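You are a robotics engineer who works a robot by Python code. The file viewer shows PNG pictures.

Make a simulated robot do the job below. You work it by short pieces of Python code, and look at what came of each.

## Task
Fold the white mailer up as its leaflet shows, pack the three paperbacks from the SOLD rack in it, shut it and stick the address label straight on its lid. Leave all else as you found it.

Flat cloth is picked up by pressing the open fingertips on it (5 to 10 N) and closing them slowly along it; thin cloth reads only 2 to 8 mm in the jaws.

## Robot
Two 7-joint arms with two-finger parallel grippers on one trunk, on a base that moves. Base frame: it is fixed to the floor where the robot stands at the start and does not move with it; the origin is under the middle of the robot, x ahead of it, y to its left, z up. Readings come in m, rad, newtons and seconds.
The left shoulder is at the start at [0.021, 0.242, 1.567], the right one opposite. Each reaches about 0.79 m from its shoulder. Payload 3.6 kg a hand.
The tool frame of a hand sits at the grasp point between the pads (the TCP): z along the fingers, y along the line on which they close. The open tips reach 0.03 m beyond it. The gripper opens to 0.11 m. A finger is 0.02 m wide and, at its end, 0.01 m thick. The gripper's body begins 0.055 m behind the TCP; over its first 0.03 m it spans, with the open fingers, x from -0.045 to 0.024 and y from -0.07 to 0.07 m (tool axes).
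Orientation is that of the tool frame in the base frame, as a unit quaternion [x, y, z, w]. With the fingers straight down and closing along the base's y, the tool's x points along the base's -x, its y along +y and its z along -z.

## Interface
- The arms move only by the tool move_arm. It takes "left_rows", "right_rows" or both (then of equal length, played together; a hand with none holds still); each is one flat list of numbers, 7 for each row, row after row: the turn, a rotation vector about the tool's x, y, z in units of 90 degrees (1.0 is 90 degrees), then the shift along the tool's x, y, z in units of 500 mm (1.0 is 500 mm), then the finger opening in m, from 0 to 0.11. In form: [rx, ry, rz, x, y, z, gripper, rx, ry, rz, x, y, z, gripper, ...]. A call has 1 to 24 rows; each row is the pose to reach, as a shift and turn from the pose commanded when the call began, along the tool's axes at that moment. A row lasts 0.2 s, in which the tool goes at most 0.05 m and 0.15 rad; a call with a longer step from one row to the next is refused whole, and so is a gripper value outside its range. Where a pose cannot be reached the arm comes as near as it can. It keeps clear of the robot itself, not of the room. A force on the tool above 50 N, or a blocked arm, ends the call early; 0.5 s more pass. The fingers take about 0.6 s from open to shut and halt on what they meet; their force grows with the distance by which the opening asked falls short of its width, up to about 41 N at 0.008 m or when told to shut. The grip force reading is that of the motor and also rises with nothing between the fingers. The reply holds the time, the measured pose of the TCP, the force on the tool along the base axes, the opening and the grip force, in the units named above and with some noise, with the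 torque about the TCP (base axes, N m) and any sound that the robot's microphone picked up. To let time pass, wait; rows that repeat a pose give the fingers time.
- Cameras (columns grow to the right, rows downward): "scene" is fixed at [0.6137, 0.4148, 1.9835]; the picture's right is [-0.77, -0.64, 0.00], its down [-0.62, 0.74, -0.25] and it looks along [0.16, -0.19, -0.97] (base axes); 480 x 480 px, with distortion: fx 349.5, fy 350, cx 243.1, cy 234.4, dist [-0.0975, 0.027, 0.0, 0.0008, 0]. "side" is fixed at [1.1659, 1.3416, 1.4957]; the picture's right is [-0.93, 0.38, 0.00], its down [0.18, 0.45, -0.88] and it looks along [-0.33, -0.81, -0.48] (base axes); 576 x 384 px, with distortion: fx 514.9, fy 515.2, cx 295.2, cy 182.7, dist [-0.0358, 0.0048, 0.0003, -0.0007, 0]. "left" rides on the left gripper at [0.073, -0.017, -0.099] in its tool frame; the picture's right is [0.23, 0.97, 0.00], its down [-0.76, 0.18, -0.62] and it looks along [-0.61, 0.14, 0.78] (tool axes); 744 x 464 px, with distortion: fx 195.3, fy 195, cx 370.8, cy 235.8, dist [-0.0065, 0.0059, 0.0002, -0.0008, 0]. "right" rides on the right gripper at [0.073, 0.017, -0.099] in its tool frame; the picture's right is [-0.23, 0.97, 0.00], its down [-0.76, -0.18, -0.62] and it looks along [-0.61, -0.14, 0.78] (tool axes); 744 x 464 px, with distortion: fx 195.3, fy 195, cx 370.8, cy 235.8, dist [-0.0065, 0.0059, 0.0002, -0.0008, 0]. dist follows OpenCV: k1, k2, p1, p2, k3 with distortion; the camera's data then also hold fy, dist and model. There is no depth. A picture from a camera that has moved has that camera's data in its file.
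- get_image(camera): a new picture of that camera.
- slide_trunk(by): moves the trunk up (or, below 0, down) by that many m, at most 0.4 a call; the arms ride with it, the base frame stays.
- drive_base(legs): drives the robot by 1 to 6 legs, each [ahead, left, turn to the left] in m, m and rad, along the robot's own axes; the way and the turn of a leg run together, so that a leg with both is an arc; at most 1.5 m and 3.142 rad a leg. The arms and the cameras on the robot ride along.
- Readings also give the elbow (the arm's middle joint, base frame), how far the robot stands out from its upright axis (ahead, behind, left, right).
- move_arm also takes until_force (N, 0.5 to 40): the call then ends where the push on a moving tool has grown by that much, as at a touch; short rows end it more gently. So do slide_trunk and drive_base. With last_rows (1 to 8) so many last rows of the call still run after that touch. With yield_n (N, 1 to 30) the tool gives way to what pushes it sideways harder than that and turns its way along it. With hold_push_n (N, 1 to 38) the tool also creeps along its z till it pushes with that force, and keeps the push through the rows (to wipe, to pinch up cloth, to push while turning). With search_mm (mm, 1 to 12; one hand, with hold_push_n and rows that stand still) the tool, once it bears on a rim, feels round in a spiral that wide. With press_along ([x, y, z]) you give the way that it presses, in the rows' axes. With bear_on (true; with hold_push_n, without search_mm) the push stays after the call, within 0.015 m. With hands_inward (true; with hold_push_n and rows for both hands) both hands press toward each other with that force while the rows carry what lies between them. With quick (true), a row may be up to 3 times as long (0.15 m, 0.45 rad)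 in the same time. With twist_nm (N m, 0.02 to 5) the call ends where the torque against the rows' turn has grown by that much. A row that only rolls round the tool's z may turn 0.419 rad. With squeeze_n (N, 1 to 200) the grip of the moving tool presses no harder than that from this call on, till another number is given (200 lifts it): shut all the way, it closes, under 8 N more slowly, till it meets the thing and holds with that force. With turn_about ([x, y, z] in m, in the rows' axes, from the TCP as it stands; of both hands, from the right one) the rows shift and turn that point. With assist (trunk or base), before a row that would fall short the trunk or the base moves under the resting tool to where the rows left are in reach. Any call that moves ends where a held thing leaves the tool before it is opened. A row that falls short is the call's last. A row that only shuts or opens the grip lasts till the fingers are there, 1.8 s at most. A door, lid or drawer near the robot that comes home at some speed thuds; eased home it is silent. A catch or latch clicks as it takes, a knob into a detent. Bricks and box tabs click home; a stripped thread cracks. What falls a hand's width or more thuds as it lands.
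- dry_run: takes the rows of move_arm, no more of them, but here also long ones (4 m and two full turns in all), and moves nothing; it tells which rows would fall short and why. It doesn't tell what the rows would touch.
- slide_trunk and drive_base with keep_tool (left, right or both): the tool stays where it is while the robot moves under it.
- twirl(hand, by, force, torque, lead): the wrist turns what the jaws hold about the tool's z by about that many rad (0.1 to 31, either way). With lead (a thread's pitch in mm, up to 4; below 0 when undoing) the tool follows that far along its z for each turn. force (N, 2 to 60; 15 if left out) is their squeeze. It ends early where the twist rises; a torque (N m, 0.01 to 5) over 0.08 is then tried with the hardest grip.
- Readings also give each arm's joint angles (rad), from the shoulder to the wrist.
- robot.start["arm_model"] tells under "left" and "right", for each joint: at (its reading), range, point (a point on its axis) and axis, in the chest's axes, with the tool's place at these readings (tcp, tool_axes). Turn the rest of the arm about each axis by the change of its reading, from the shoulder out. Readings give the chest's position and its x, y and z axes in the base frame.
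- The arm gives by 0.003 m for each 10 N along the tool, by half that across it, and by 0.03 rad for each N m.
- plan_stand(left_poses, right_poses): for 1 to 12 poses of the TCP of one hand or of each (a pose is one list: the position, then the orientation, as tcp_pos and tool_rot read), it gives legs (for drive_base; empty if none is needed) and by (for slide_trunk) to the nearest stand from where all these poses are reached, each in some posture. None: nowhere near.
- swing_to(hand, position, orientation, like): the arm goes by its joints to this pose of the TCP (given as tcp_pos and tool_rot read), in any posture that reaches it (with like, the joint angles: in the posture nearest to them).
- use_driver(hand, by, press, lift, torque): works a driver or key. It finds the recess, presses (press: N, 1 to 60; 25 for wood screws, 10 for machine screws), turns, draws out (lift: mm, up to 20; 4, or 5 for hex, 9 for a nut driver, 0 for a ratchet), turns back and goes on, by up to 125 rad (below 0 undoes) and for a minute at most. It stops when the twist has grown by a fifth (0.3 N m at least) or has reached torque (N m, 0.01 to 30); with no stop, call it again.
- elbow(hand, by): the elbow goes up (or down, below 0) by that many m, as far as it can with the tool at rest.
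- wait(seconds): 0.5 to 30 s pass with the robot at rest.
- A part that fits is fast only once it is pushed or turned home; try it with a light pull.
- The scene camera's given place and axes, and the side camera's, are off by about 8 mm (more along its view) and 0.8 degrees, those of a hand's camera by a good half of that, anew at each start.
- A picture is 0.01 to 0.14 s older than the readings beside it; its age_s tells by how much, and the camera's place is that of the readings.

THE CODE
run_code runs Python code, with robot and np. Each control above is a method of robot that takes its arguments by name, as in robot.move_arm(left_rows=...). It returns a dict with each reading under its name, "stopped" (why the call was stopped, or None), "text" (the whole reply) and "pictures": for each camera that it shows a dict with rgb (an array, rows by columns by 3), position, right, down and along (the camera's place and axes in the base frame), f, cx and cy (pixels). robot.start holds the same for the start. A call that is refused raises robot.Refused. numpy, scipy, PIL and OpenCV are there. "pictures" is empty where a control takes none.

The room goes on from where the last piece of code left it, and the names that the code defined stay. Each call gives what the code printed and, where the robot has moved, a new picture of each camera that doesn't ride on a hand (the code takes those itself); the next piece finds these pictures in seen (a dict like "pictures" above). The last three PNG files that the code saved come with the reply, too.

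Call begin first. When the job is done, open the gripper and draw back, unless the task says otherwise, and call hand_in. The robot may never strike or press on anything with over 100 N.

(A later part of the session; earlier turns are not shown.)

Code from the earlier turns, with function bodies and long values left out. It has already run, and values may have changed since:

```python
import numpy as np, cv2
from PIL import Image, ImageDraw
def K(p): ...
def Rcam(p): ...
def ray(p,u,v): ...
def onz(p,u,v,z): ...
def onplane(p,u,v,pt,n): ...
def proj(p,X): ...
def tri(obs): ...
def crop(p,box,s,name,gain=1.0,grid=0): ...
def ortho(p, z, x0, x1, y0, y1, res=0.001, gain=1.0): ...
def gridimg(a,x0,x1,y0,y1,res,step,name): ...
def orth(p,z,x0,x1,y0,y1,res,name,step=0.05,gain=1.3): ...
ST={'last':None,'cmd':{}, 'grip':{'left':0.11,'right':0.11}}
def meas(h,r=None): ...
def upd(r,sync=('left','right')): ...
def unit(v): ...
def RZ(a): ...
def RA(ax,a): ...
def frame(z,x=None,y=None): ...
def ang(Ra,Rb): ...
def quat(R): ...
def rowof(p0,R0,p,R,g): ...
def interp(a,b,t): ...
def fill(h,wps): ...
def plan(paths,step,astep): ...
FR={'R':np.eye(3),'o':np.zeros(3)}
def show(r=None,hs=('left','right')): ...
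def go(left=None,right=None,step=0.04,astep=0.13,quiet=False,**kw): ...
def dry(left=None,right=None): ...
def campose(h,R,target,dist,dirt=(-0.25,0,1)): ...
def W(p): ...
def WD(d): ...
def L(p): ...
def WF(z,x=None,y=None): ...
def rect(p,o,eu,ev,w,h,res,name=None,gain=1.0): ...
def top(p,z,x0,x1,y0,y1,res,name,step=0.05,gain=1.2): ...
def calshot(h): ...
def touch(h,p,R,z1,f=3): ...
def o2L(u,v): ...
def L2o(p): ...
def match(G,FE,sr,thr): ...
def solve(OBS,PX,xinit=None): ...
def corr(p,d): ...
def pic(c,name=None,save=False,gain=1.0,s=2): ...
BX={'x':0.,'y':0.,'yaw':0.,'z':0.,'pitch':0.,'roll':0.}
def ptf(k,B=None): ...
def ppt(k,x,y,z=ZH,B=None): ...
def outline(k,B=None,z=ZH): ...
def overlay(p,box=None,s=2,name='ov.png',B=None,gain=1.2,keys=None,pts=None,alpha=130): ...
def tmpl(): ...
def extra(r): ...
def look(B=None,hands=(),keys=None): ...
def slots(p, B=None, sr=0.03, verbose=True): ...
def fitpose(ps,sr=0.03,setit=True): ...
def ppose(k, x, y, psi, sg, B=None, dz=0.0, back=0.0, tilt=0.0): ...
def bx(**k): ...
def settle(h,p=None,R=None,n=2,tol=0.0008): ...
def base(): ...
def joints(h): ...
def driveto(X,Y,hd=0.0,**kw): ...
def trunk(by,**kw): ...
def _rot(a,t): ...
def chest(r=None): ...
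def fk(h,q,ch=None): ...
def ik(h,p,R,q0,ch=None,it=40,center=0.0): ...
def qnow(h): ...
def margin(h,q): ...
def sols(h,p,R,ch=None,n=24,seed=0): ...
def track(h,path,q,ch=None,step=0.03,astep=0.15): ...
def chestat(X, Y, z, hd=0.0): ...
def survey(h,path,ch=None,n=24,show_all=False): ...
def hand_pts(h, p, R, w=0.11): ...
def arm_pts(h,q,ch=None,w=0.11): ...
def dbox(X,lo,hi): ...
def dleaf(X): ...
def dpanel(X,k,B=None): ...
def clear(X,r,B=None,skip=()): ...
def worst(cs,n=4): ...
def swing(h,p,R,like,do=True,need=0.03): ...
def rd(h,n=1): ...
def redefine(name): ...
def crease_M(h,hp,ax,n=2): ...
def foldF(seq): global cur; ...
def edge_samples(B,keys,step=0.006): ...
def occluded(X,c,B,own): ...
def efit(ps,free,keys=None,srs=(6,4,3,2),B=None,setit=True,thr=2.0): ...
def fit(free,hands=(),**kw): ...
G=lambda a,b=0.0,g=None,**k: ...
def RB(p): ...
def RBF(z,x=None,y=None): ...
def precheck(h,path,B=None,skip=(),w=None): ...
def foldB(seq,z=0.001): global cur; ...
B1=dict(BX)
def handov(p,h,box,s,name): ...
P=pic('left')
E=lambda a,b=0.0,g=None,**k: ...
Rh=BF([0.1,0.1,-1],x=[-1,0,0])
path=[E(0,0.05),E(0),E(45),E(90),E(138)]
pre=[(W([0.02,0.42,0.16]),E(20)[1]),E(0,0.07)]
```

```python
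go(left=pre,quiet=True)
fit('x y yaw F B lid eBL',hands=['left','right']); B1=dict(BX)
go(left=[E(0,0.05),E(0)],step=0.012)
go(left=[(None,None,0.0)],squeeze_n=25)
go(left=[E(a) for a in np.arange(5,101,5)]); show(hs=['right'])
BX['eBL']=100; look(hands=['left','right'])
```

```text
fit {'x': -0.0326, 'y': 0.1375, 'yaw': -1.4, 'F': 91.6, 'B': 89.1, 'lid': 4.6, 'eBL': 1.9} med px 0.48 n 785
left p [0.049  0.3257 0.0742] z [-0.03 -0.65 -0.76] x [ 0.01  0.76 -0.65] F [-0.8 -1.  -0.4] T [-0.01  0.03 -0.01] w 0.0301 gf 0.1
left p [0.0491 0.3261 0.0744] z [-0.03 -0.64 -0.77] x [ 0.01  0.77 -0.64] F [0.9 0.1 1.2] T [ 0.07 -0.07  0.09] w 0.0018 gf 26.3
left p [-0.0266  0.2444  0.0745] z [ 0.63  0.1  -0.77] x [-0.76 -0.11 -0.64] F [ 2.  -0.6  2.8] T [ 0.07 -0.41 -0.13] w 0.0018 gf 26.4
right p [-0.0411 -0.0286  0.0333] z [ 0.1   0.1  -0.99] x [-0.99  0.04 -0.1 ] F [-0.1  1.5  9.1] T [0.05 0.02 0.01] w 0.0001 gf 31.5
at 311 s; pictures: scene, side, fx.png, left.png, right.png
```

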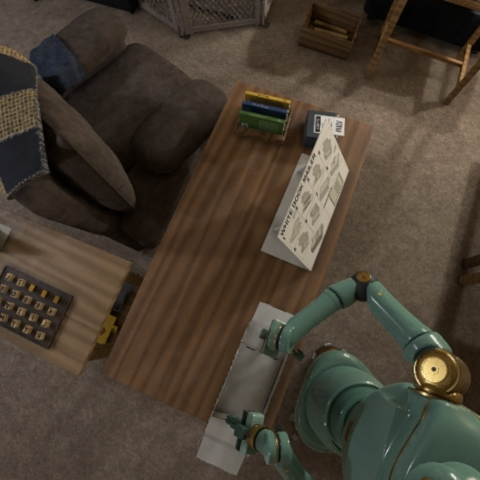

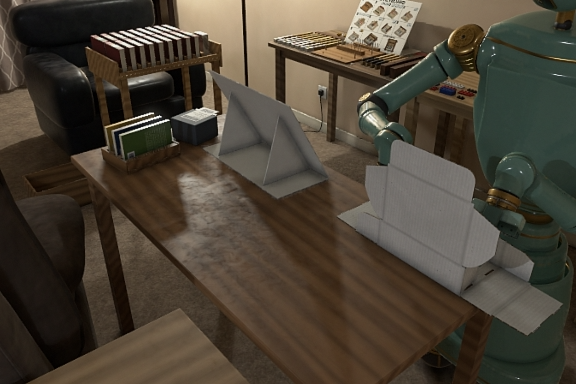

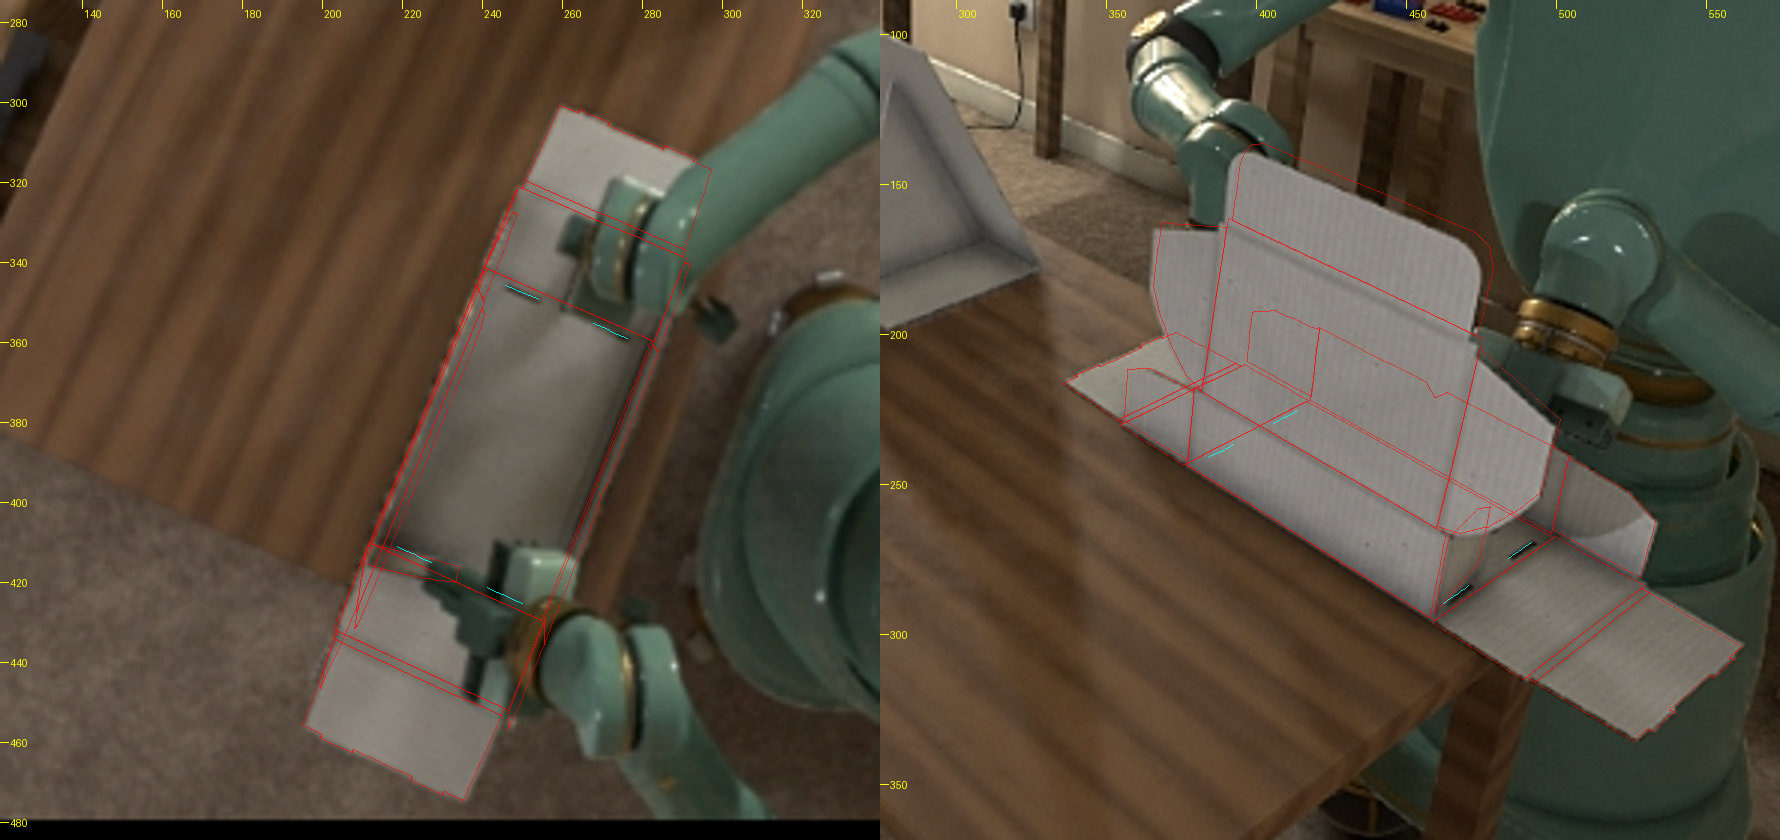

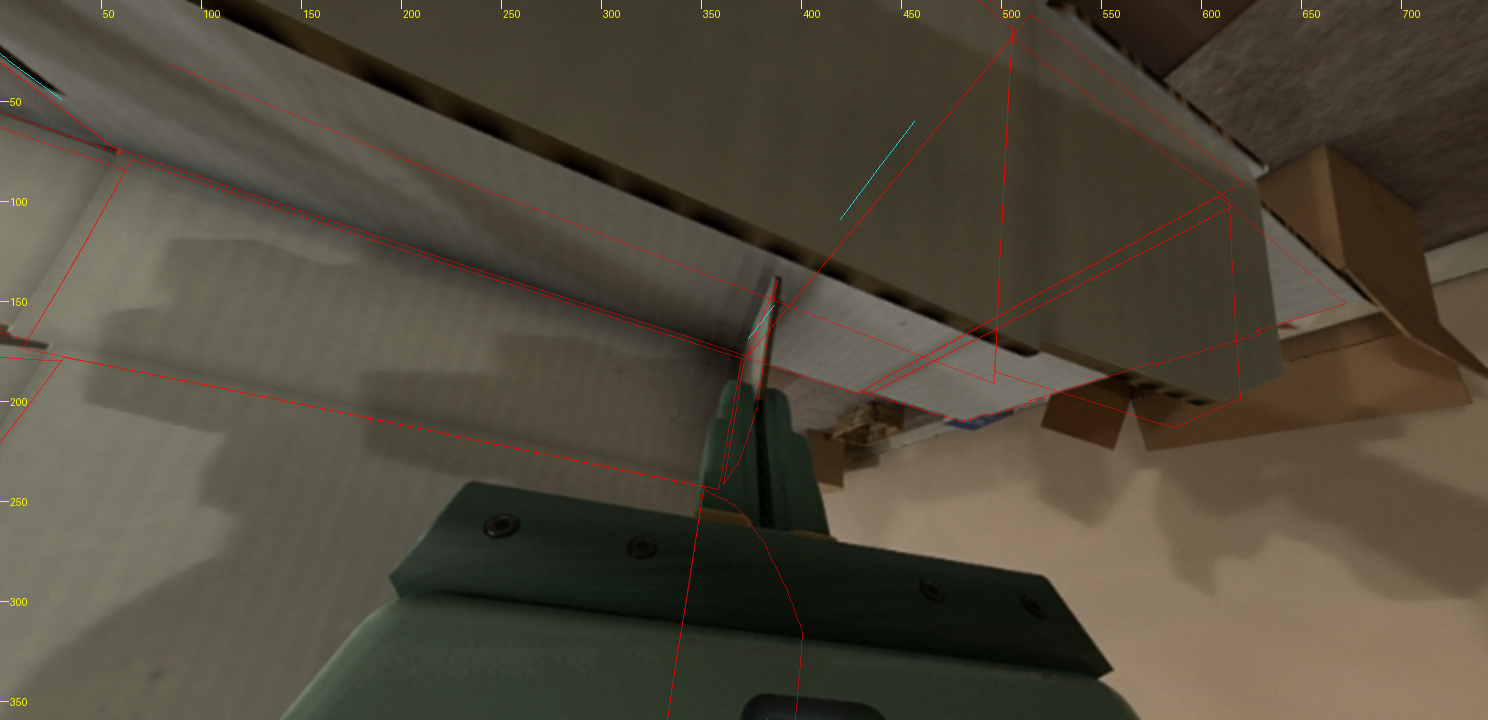

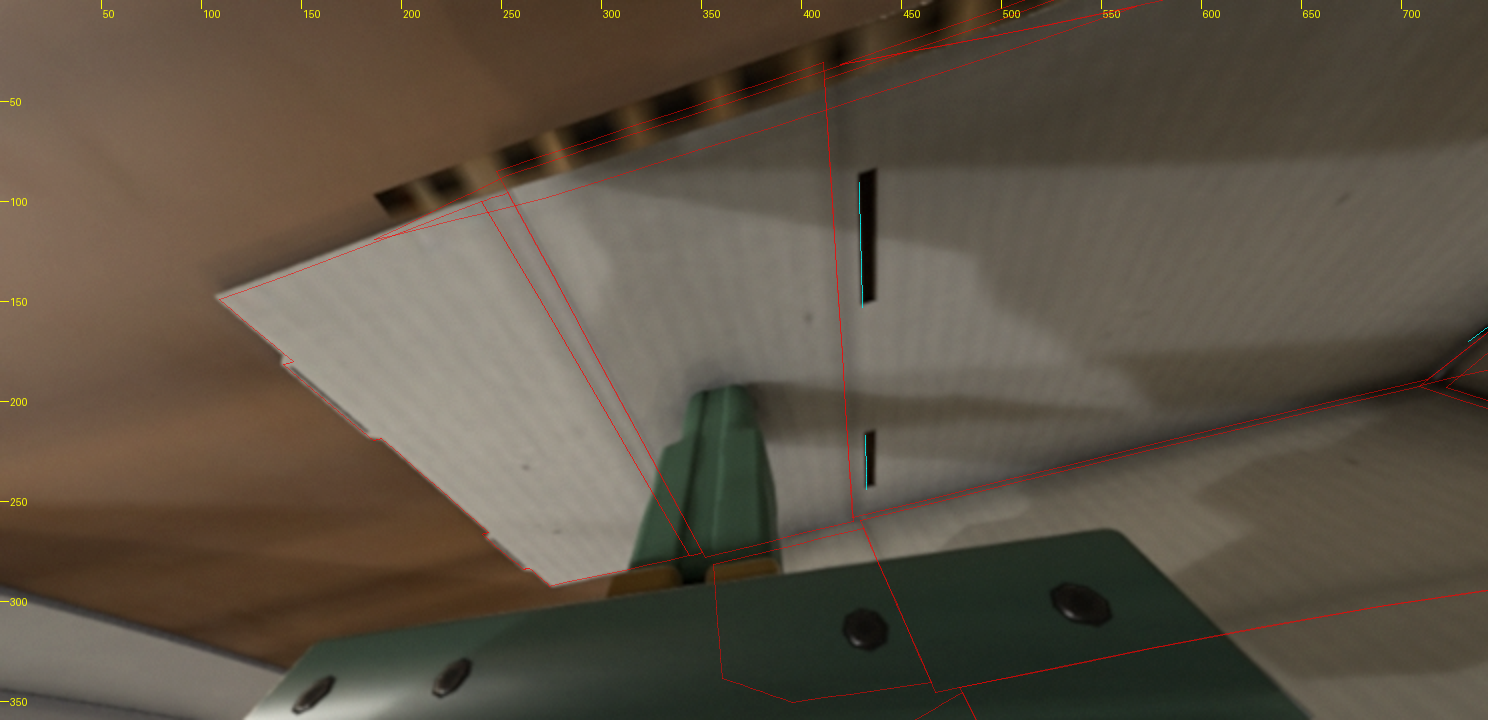

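```python
B1['x']-=0.0015; B1['z']=0.0005
go(left=[E(a) for a in np.linspace(104,137,9)]); rd('left',1)
go(left=[E(a) for a in np.linspace(132,95,9)])
go(left=[(None,None,0.035)],quiet=True)
go(left=[E(95,0.06)])
BX['eBL']=95
fit('x y yaw F B lid eBL',hands=['left']); look(hands=['left'])
```

```text
left p [-0.0073  0.2014  0.0763] z [ 0.44  0.46 -0.77] x [-0.55 -0.55 -0.63] F [-0.9  1.8 -0.1] T [ 0.08 -0.02  0.06] w 0.0018 gf 26.5
left p [-0.0271  0.2488  0.0771] z [ 0.63  0.03 -0.78] x [-0.78 -0.04 -0.63] F [-0.7 -1.4 -0.6] T [-0.04  0.04 -0.1 ] w 0.0018 gf 25.9
left p [-0.0649  0.2476  0.1229] z [ 0.63  0.04 -0.77] x [-0.77 -0.05 -0.63] F [ 0.1 -0.8 -0.1] T [0.04 0.02 0.  ] w 0.0347 gf 0.1
fit {'x': -0.0346, 'y': 0.1371, 'yaw': -0.9, 'F': 96.8, 'B': 89.9, 'lid': 0.1, 'eBL': 96.0} med px 0.30 n 665
at 319 s; pictures: scene, side, fx.png, left.png
```

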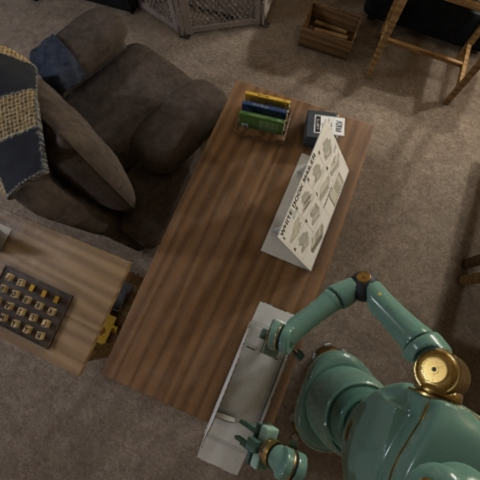

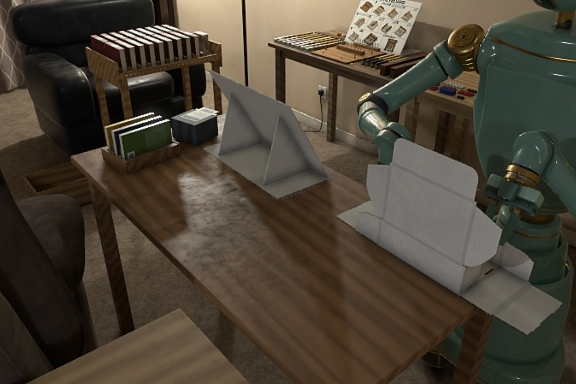

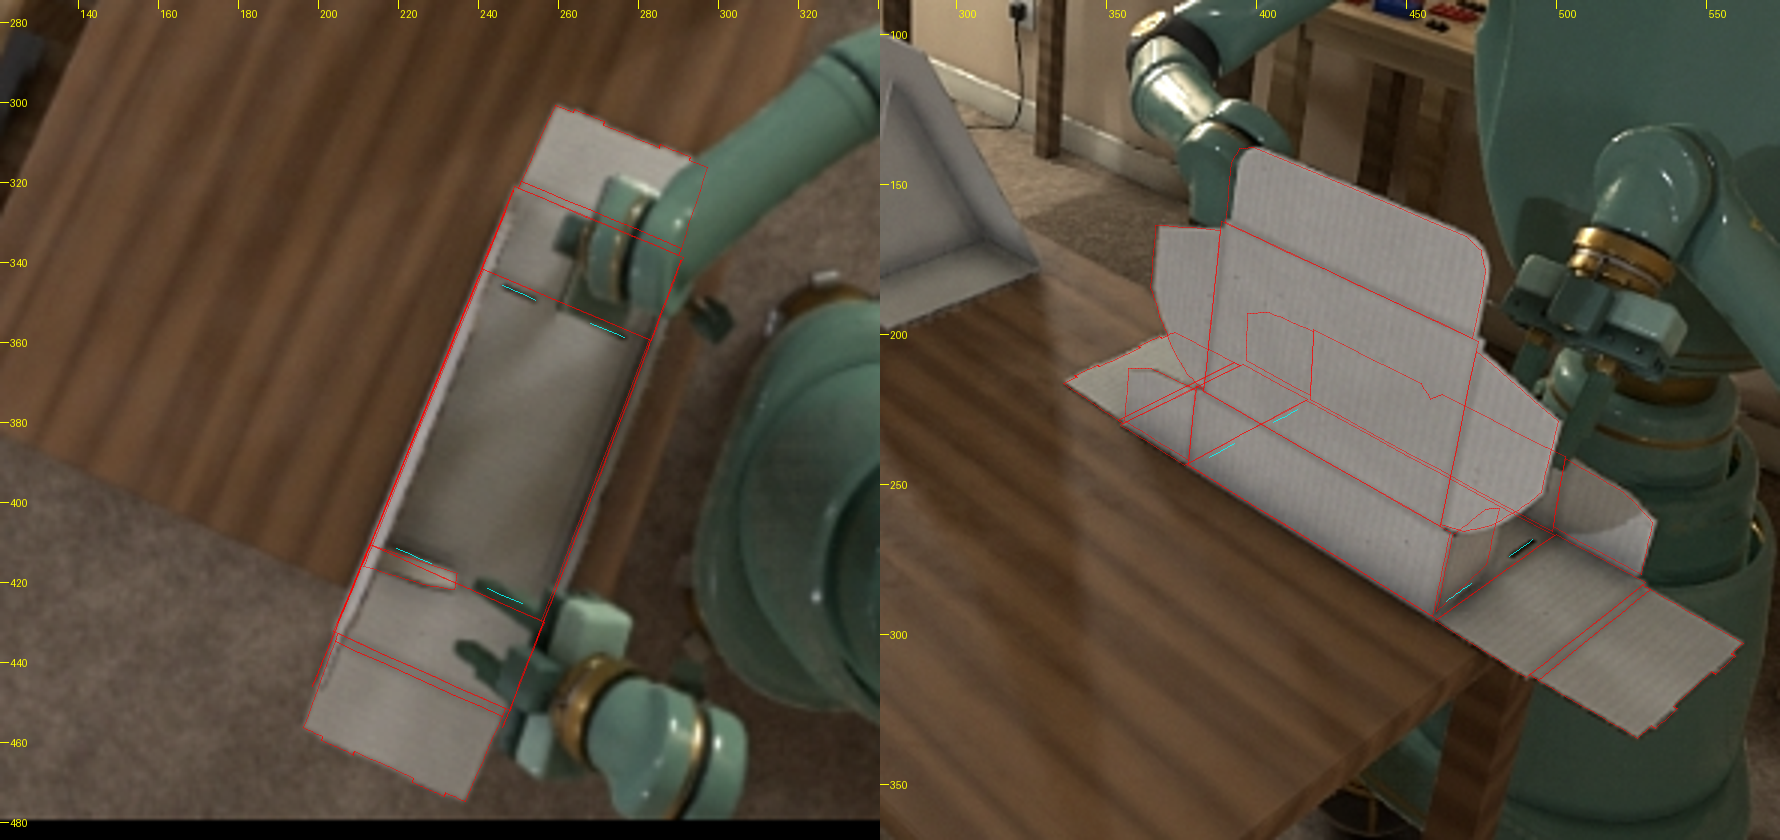

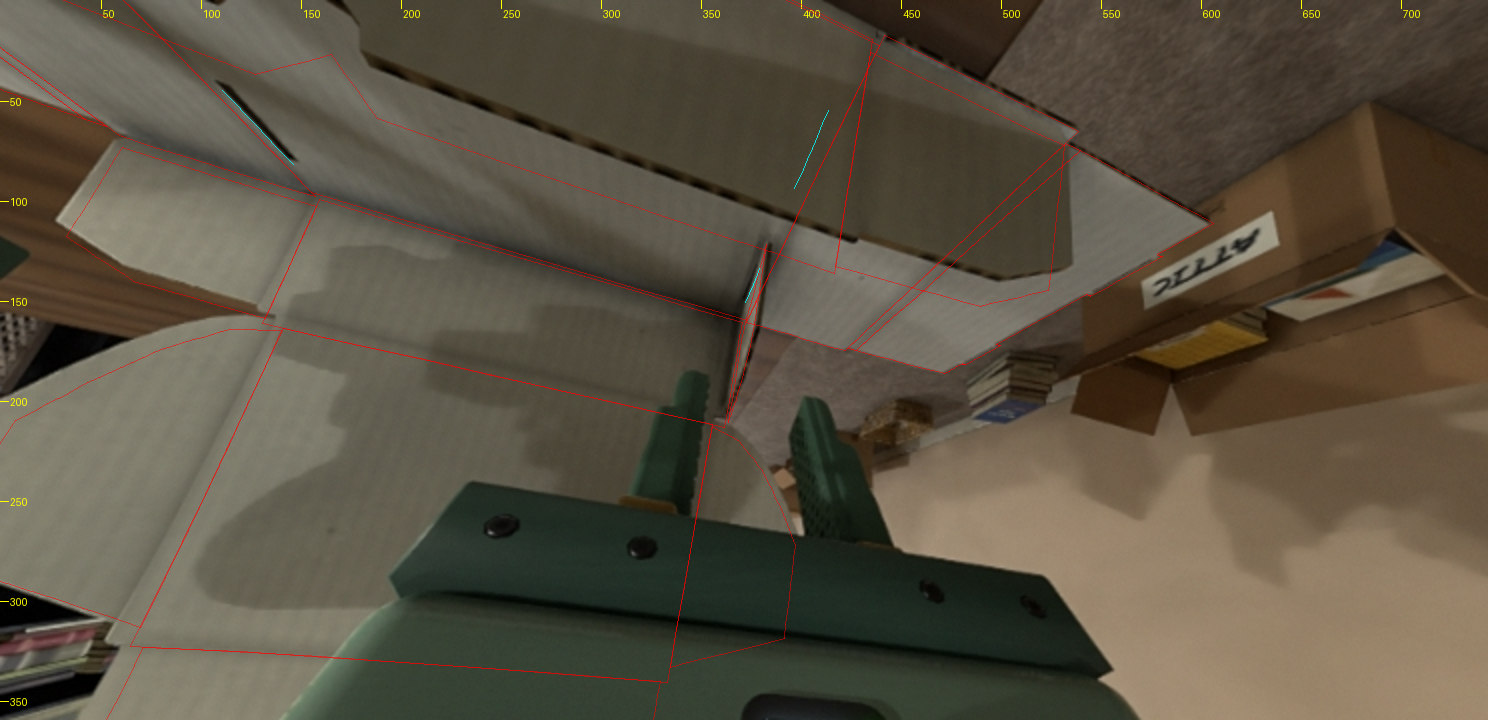

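```python
open('helper.py','a').write(r'''
def ptf(k,B=None):
    B=B or BX; par,hp,ax,_=PAN[k]
    if par is None: return RZ(B['yaw'])@RA([0,1,0],B['pitch'])@RA([1,0,0],B['roll']),np.array([B['x'],B['y'],B['z']])
    R,t=ptf(par,B); h=np.array([hp[0],hp[1],B['yz']]); Rk=_rot(np.array(ax,float),np.radians(B[k])); return R@Rk,t+R@(h-Rk@h)
'''); redefine('ptf'); BX['yz']=0.0015; BX['F']=90.5; BX['lid']=3
ps=[pic('scene'),pic('side'),pic('left')]
go(left=[(W([-0.06,0.28,0.20]),WF([0.05,-0.3,-1],x=[-1,0.6,0]),0.09)]); ps.append(pic('left'))
go(left=[(W([-0.11,0.30,0.15]),WF([0.0,-0.3,-1],x=[-0.3,1,0]),0.09)]); ps.append(pic('left'))
efit(ps,'x y yaw F B lid eBL eFL eFR eBR yz'.split(),srs=(4,3,2,2))
overlay(ps[3],(0,0,744,360),2,'a.png');overlay(ps[4],(0,0,744,360),2,'b.png');overlay(ps[2],(0,0,744,360),2,'c.png');
```

```text
left p [-0.0596  0.2839  0.199 ] z [ 0.05 -0.29 -0.96] x [-0.87  0.47 -0.18] F [-0.2  0.1 -0.2] T [ 0.01  0.01 -0.03] w 0.0899 gf 0.0
left p [-0.1092  0.3002  0.1491] z [-0.   -0.29 -0.96] x [-0.29  0.92 -0.27] F [-0.4 -0.5 -0.4] T [-0.01 -0.02  0.  ] w 0.0899 gf 0.1
fit {'x': -0.0349, 'y': 0.1368, 'yaw': -1.1, 'F': 88.2, 'B': 88.4, 'lid': 3.7, 'eBL': 92.7, 'eFL': -1.7, 'eFR': 3.0, 'eBR': -4.2, 'yz': 0.0008} med px 0.37 n 1130
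at 322 s; pictures: scene, side, a.png, b.png, c.png
```

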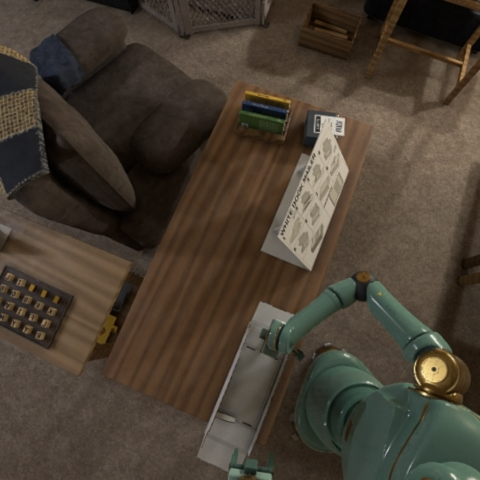

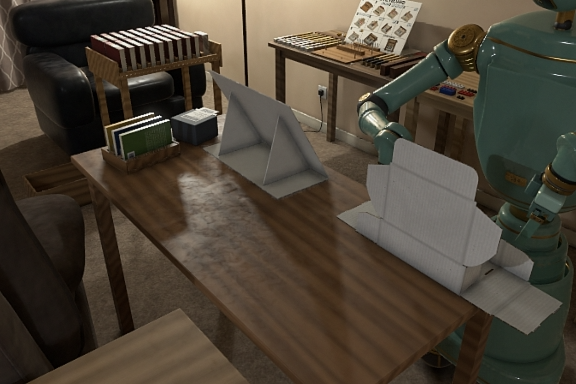

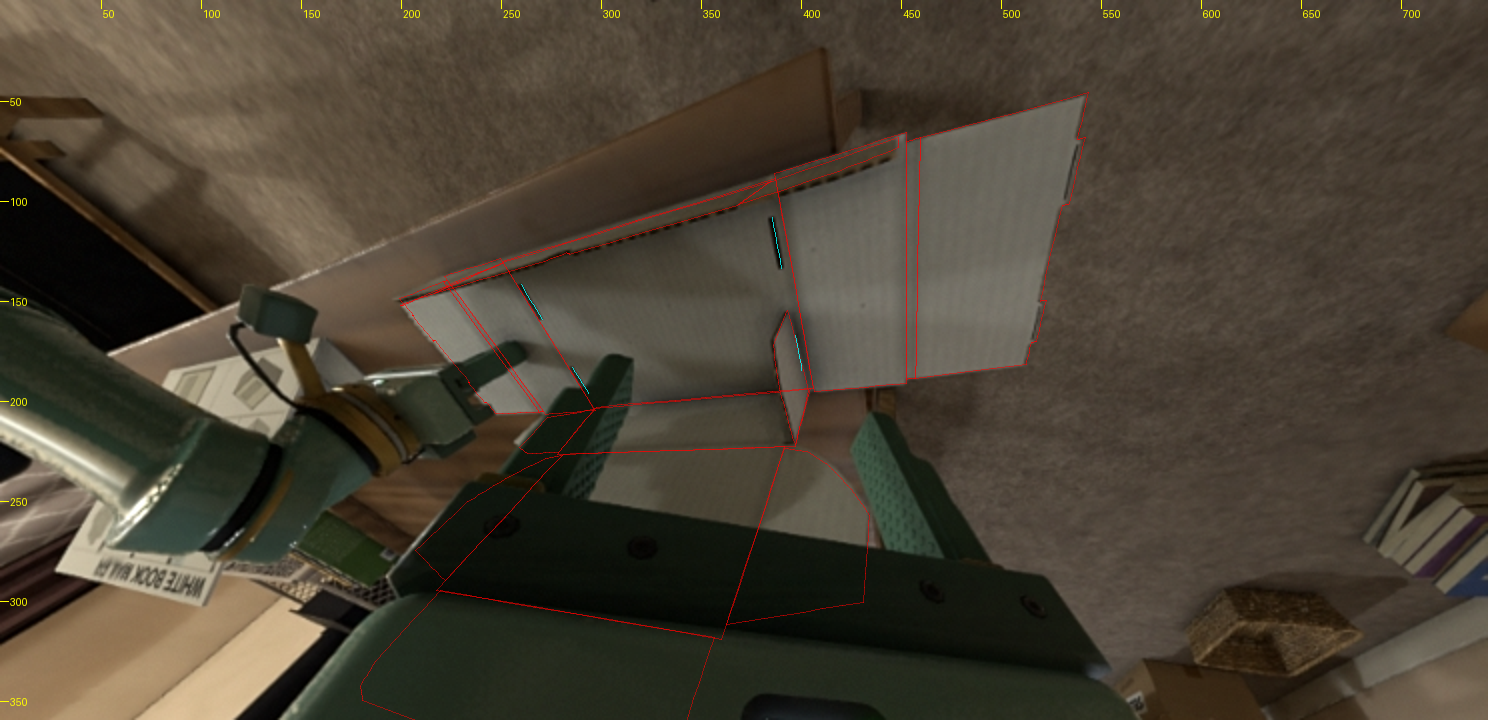

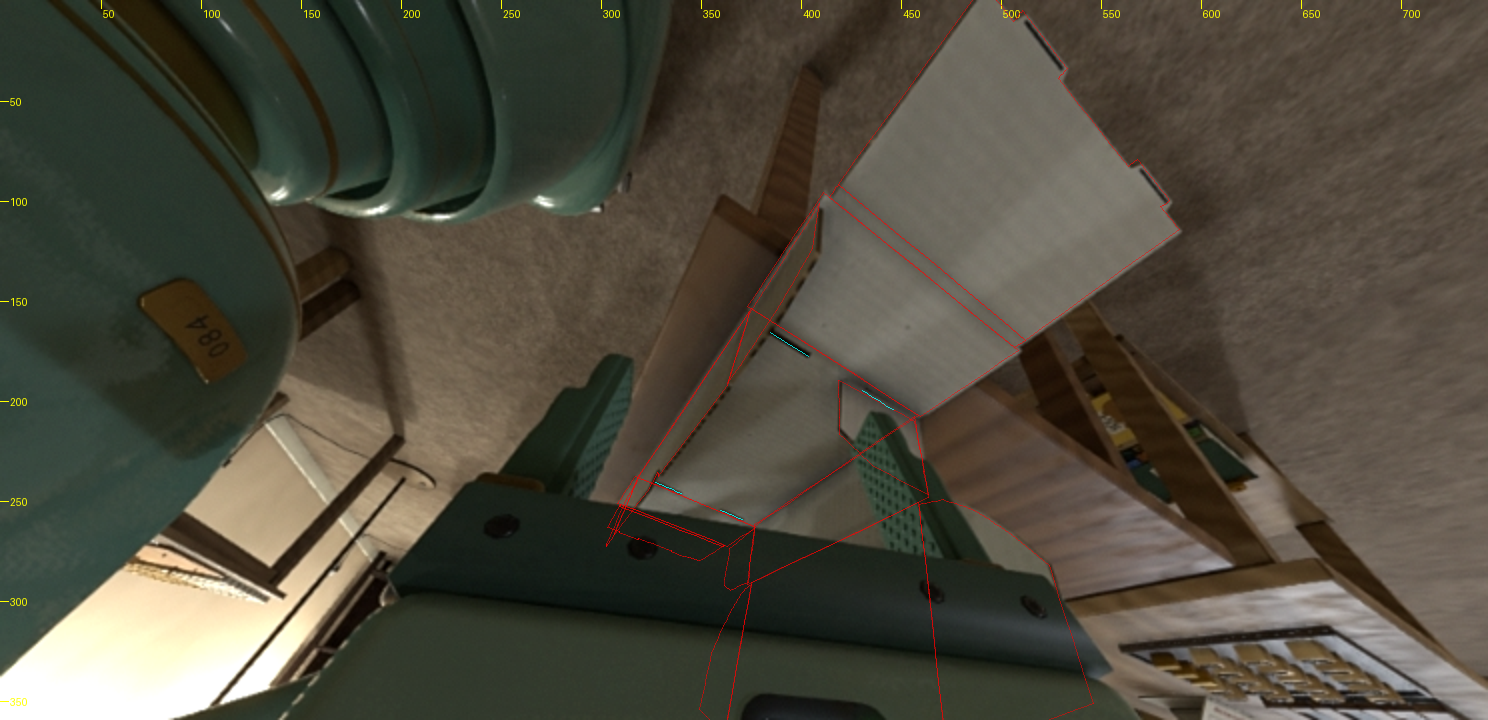

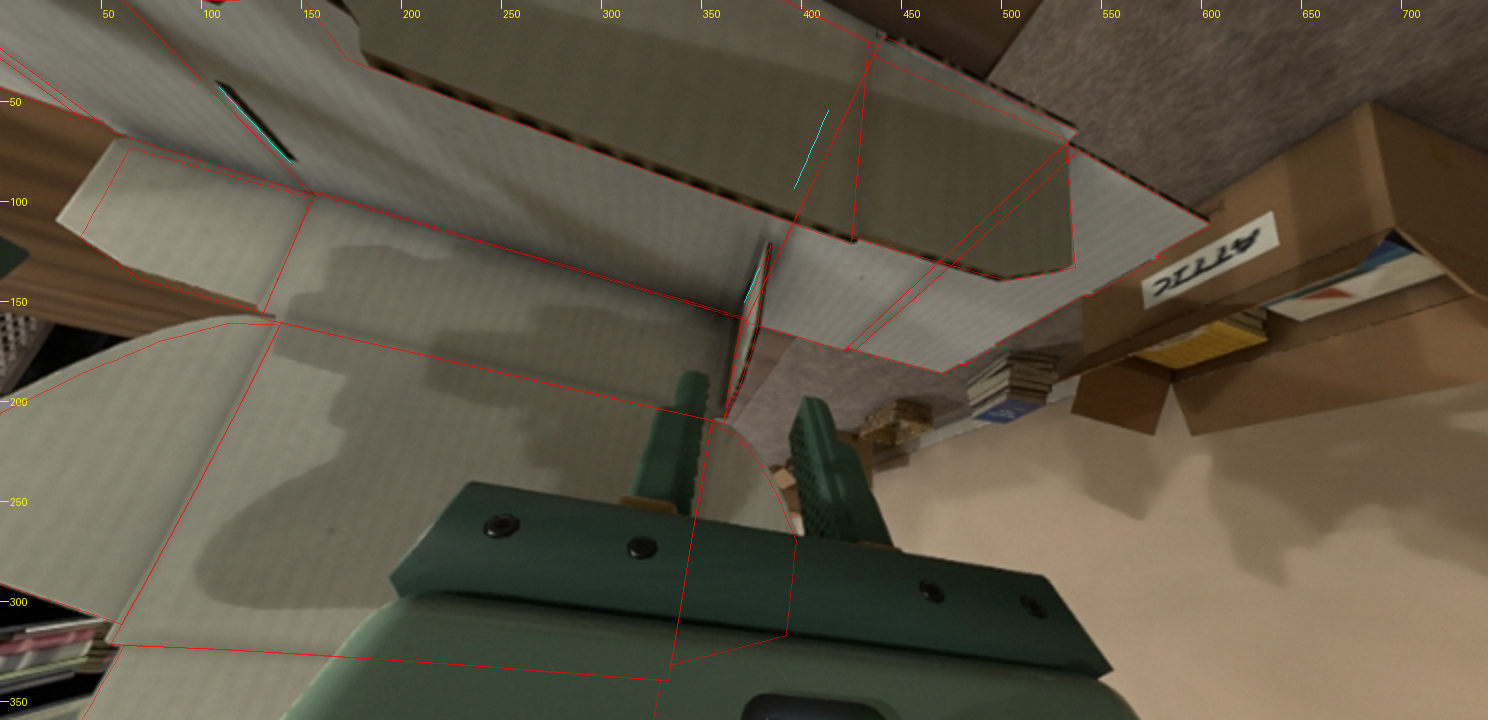

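```python
BX.update(yz=0.0015,eFL=0,eFR=0,eBR=0,F=88.7,B=88.7); B1=dict(BX)
E=lambda a,b=0.0,g=None,**k: ppose('eFL',-0.118,0.163,12,1,dict(B1,eFL=a,**k),back=b)+(g,)
print(worst([clear(*hand_pts('left',*E(a)[:2],0.003),bx(eFL=a),skip=('eFL',)) for a in range(0,141,10)]))
path=[E(0,0.05,0.03),E(0),E(45),E(90),E(138)]
r=dry(left=path)
if 'every row' in r['text']:
    go(left=path[:1],quiet=True); go(left=[E(0)],step=0.012)
    go(left=[(None,None,0.0)],squeeze_n=25)
    go(left=[E(a) for a in np.linspace(5,90,16)])
    go(left=[E(a) for a in np.linspace(95,138,9)]); rd('left',1)
    go(left=[E(a) for a in np.linspace(132,95,9)])
    go(left=[(None,None,0.035)],quiet=True)
    go(left=[E(95,0.07)])
    BX['eFL']=95
    fit('x y yaw F B lid eBL eFL',hands=['left'],srs=(3,2,2)); look(hands=['left'])
```

```text
[('F', 0.007), ('eBL', 0.026), ('dL', 0.027), ('lid', 0.028)]
dry: every row is in reach
left p [-0.1096  0.2951  0.0746] z [ 0.02  0.21 -0.98] x [0.01 0.98 0.21] F [ 0.  -1.2 -0.1] T [ 0.01 -0.    0.03] w 0.0297 gf 0.2
left p [-0.1097  0.2951  0.0745] z [ 0.02  0.21 -0.98] x [0.01 0.98 0.21] F [-0.7  0.2  0. ] T [ 0.01  0.04 -0.05] w 0.0022 gf 31.2
left p [-0.071   0.2548  0.0743] z [ 0.23 -0.01 -0.97] x [ 0.97 -0.02  0.23] F [-0.5  3.   2.7] T [-0.04  0.15 -0.09] w 0.0022 gf 24.5
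left p [-0.0846  0.2271  0.0748] z [ 0.16 -0.16 -0.97] x [ 0.63 -0.74  0.22] F [ 0.3  1.6 -1. ] T [ 0.1  -0.05 -0.01] w 0.0022 gf 24.8
left p [-0.0713  0.2522  0.0744] z [ 0.23 -0.03 -0.97] x [ 0.97 -0.11  0.23] F [-2.7  2.4  6.2] T [ 0.03  0.33 -0.12] w 0.0022 gf 24.3
left p [-0.0872  0.2529  0.1392] z [ 0.23 -0.02 -0.97] x [ 0.97 -0.1   0.23] F [ 0.1  0.5 -0.7] T [ 0.02 -0.02  0.02] w 0.035 gf 0.1
fit {'x': -0.0337, 'y': 0.1373, 'yaw': -1.0, 'F': 88.7, 'B': 89.0, 'lid': 3.2, 'eBL': 92.6, 'eFL': 94.3} med px 0.25 n 768
at 337 s; pictures: scene, side, fx.png, left.png
```

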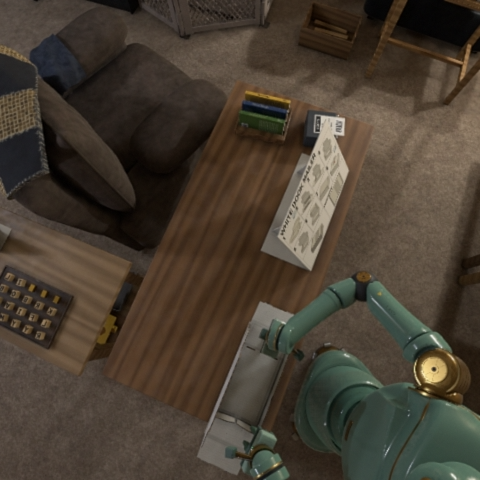

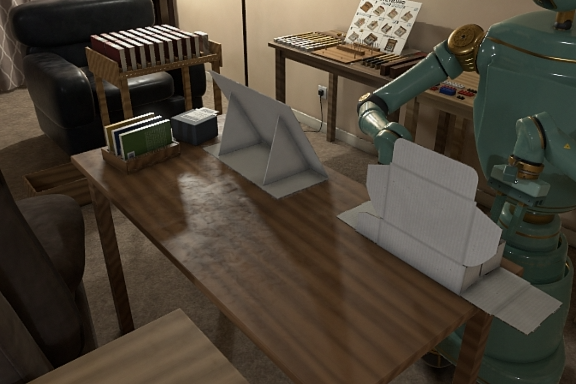

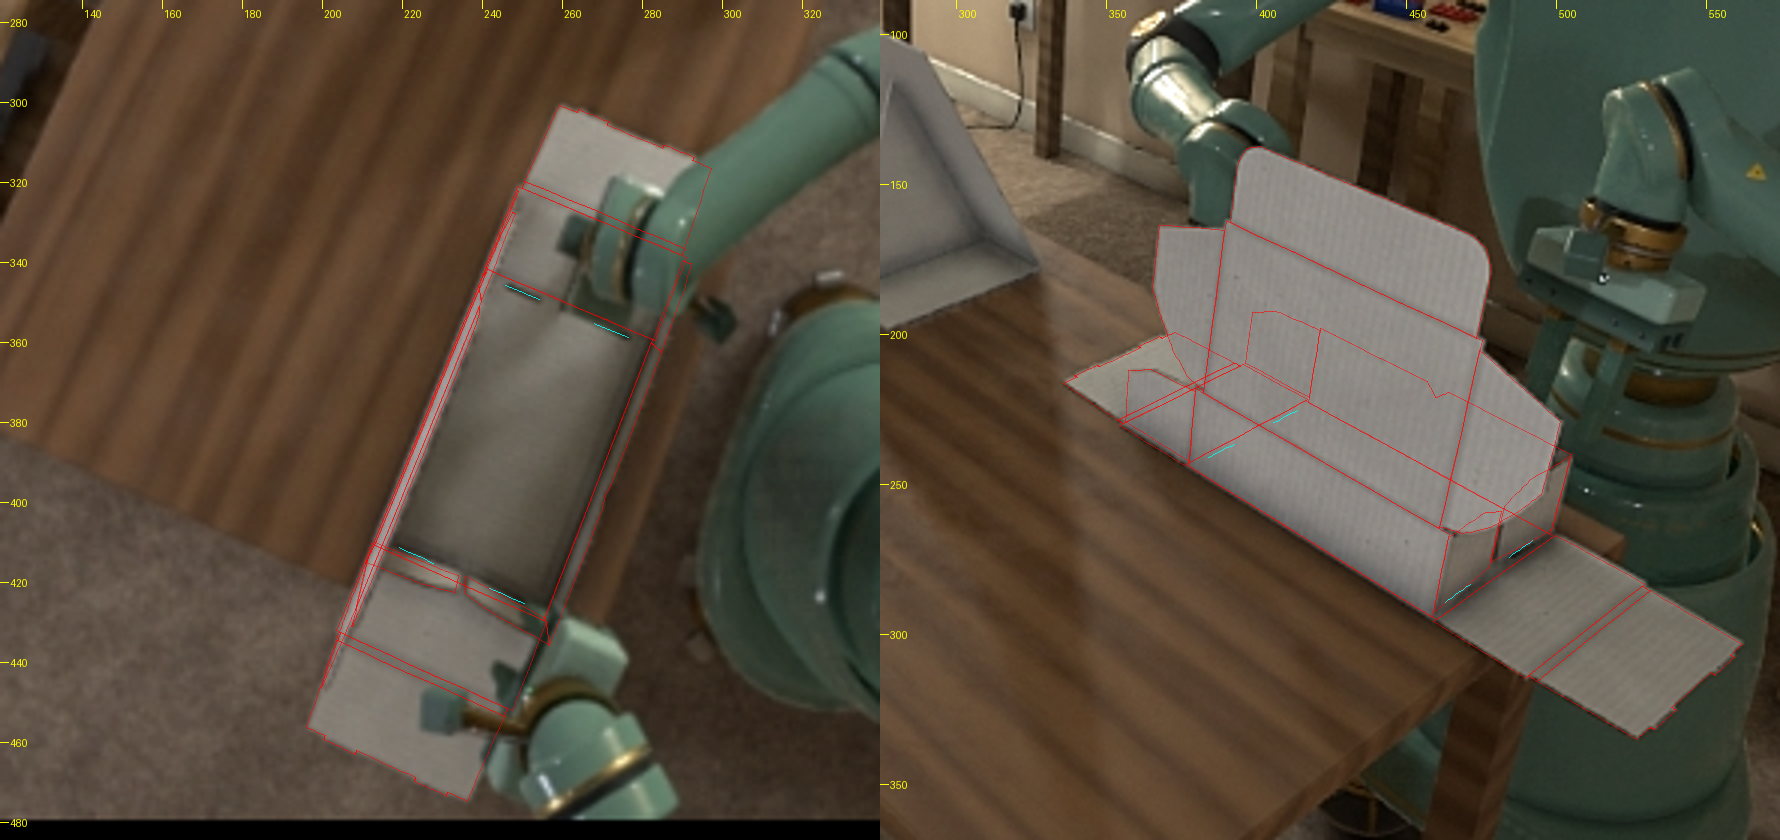

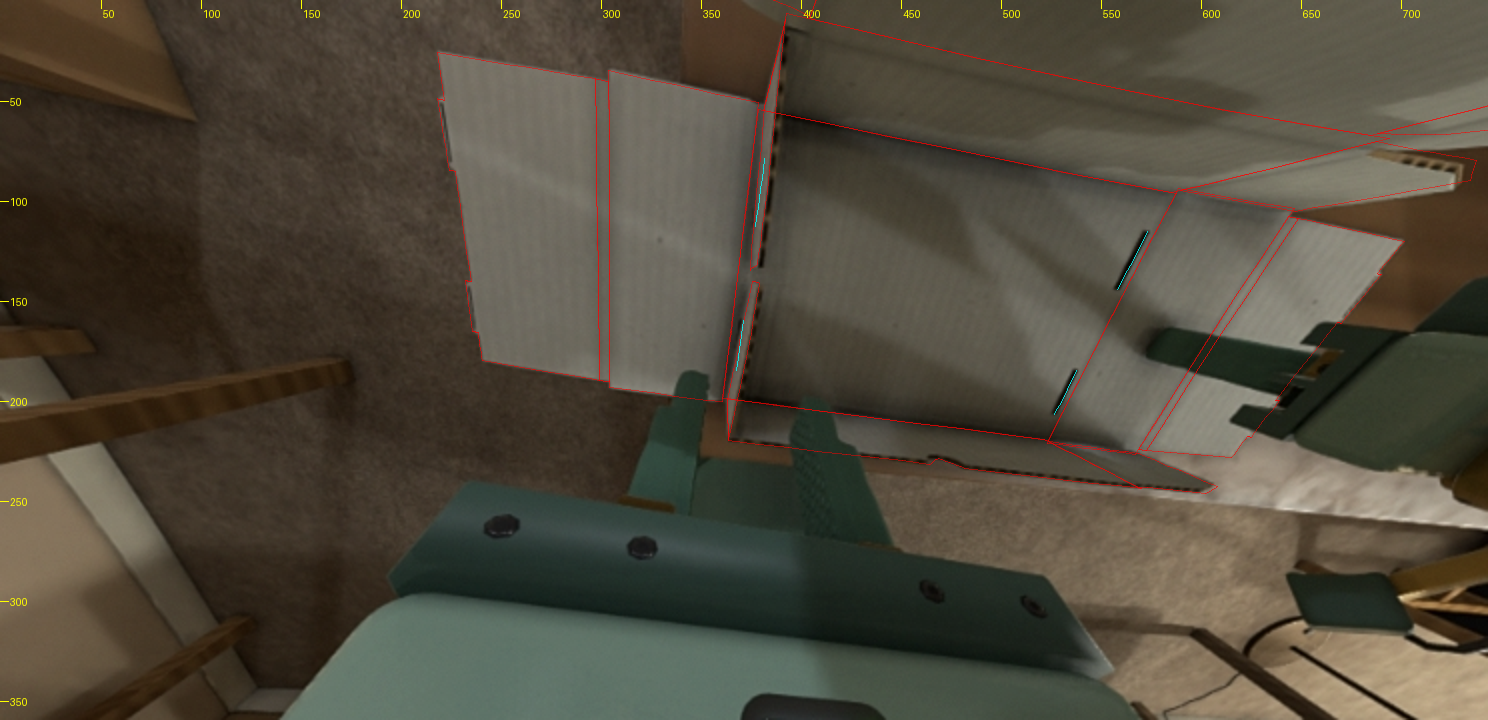

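```python
Rh=BF([0.1,-0.18,-1],x=[-1,0,0])
go(left=[(W([-0.09,0.31,0.17]),BF([0.1,-0.1,-1],x=[0,1,0])),(tipP(BP(-0.01,0.155,0.13),Rh),Rh,0.0)])
press('left',BP(0.0,0.143,0.003),Rh)
p,R=ST['cmd']['right']
go(right=[(p+[0,0,0.12],R,0.03)])
B1=dict(BX)
E=lambda a,b=0.0,g=None,**k: ppose('eBR',0.123,-0.171,140,1,dict(B1,eBR=a,**k),back=b)+(g,)
print(FR['R'].T@E(0)[1])
path=[E(0,0.05),E(0),E(45),E(90),E(138)]
pre=[(W([-0.06,-0.12,0.17]),E(60)[1]),(W([0.01,-0.145,0.16]),E(20)[1]),E(0,0.07)]
precheck('right',pre); dry(right=pre+path)
o=track('right',[meas('right')]+[x[:2] for x in pre+path],qnow('right'))
print(worst([clear(*arm_pts('right',x[0],w=0.03),skip=('eBR',)) for x in o[:6]]), [round(clear(*arm_pts('right',x[0],w=0.03))['leaf'],3) for x in o])
```

```text
left p [-0.0443  0.2977  0.159 ] z [ 0.1  -0.18 -0.98] x [-1.   0.  -0.1] F [-1.  -0.1 -0.3] T [-0.03  0.01  0.03] w 0.0001 gf 8.2
  >> stopped in row 5 (left hand): the force on the tool changed by as much as was asked; the commanded pose now lies on the row's line, as far along as the tool got
left p [-0.0342  0.287   0.0344] z [ 0.1  -0.18 -0.98] x [-1.  -0.  -0.1] F [-0.   1.3  8.1] T [ 0.05  0.09 -0.02] w 0.0001 gf 7.7
right p [-0.0424 -0.0301  0.1538] z [ 0.11  0.1  -0.99] x [-0.99  0.03 -0.1 ] F [0.7 0.1 0.1] T [0.   0.   0.01] w 0.03 gf 0.1
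[[-0.025  -0.9997 -0.0019]
 [-0.7657  0.018   0.6429]
 [-0.6427  0.0175 -0.7659]]
  ik err 0.0 marg 0.14 qend [ 1.03  0.76 -0.73  1.42  2.21 -1.77 -0.59]
  clear [('leaf', 0.017), ('dR', 0.04), ('eBR', 0.042), ('lid', 0.071)]
dry: every row is in reach
[('dR', 0.017), ('leaf', 0.017), ('SR', 0.042), ('table', 0.044)] [np.float64(0.122), np.float64(0.088), np.float64(0.022), np.float64(0.017), np.float64(0.023), np.float64(0.043), np.float64(0.104), np.float64(0.167), np.float64(0.285)]
at 348 s; pictures: scene, side
```

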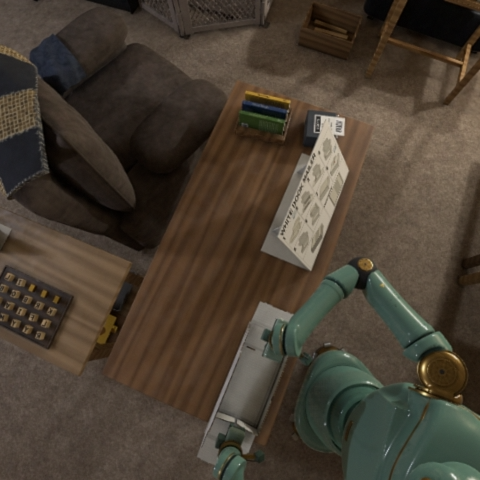

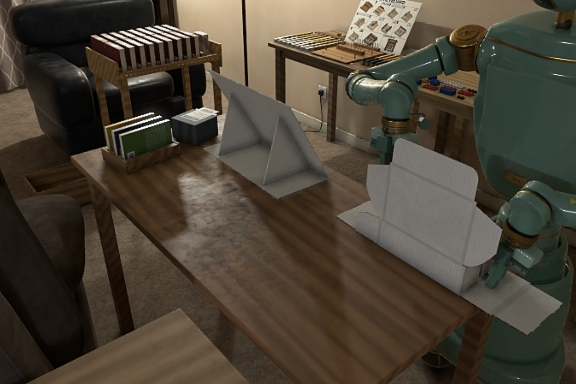

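```python
pre=[(W([-0.04,-0.08,0.15]),E(55)[1]),(W([0.01,-0.10,0.125]),E(18)[1]),E(0,0.044)]
precheck('right',pre)
go(right=pre,step=0.02); joints('right')
fit('x y yaw B eBR',hands=['right'],srs=(3,2,2),setit=False)
go(right=[E(0)],step=0.012)
go(right=[(None,None,0.0)],squeeze_n=25)
go(right=[E(a) for a in np.linspace(5,90,16)])
go(right=[E(a) for a in np.linspace(95,138,9)]); rd('right',1)
go(right=[E(a) for a in np.linspace(132,95,9)])
go(right=[(None,None,0.035)],quiet=True)
go(right=[E(95,0.07)])
BX['eBR']=94
fit('x y yaw F B lid eBR',hands=['right'],srs=(3,2,2),setit=False); look(hands=['right'])
```

```text
ik err 0.0 marg 0.23 qend [ 1.    0.72 -0.75  1.41  2.15 -1.71 -0.62]
  clear [('eBR', 0.021), ('dR', 0.025), ('leaf', 0.05), ('lid', 0.064)]
right p [ 0.0398 -0.0825  0.103 ] z [-0.    0.64 -0.76] x [-0.03 -0.76 -0.64] F [-0.1  0.3  0.5] T [0.   0.   0.01] w 0.03 gf 0.1
right q [0.976, 0.707, -0.703, 1.414, 2.138, -1.744, -0.593] elb [-0.234  -0.2909  0.2187]
fit {'x': -0.0345, 'y': 0.1369, 'yaw': -1.0, 'B': 88.9, 'eBR': -2.8} med px 0.26 n 722
right p [ 0.0389 -0.0555  0.0692] z [ 0.    0.64 -0.77] x [-0.03 -0.77 -0.64] F [ 1.6  0.1 -0.3] T [0.01 0.02 0.  ] w 0.03 gf 0.0
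right p [ 0.0395 -0.0554  0.0697] z [ 0.01  0.64 -0.77] x [-0.03 -0.77 -0.64] F [-0.1 -2.   0.6] T [-0.   -0.04 -0.02] w 0.0019 gf 25.6
right p [-0.0315  0.0179  0.0726] z [ 0.63 -0.02 -0.78] x [-0.78  0.01 -0.63] F [ 0.4  0.3 -0.1] T [ 0.01 -0.03  0.03] w 0.0019 gf 25.4
right p [-0.0068  0.0732  0.0714] z [ 0.41 -0.49 -0.77] x [-0.52  0.58 -0.63] F [-2.1  1.7  0.7] T [0.04 0.09 0.01] w 0.0019 gf 25.1
right p [-0.0309  0.0249  0.0718] z [ 0.63 -0.06 -0.77] x [-0.77  0.08 -0.63] F [-1.   0.8 -0.8] T [ 0.02 -0.06  0.1 ] w 0.0019 gf 25.4
right p [-0.0736  0.0318  0.1267] z [ 0.63 -0.07 -0.78] x [-0.77  0.08 -0.63] F [ 0.8 -0.6  0.4] T [-0.02  0.03 -0.01] w 0.035 gf 0.0
fit {'x': -0.0332, 'y': 0.1355, 'yaw': -0.4, 'F': 87.8, 'B': 90.0, 'lid': 2.2, 'eBR': 95.6} med px 0.27 n 712
at 365 s; pictures: scene, side, fx.png, right.png
```

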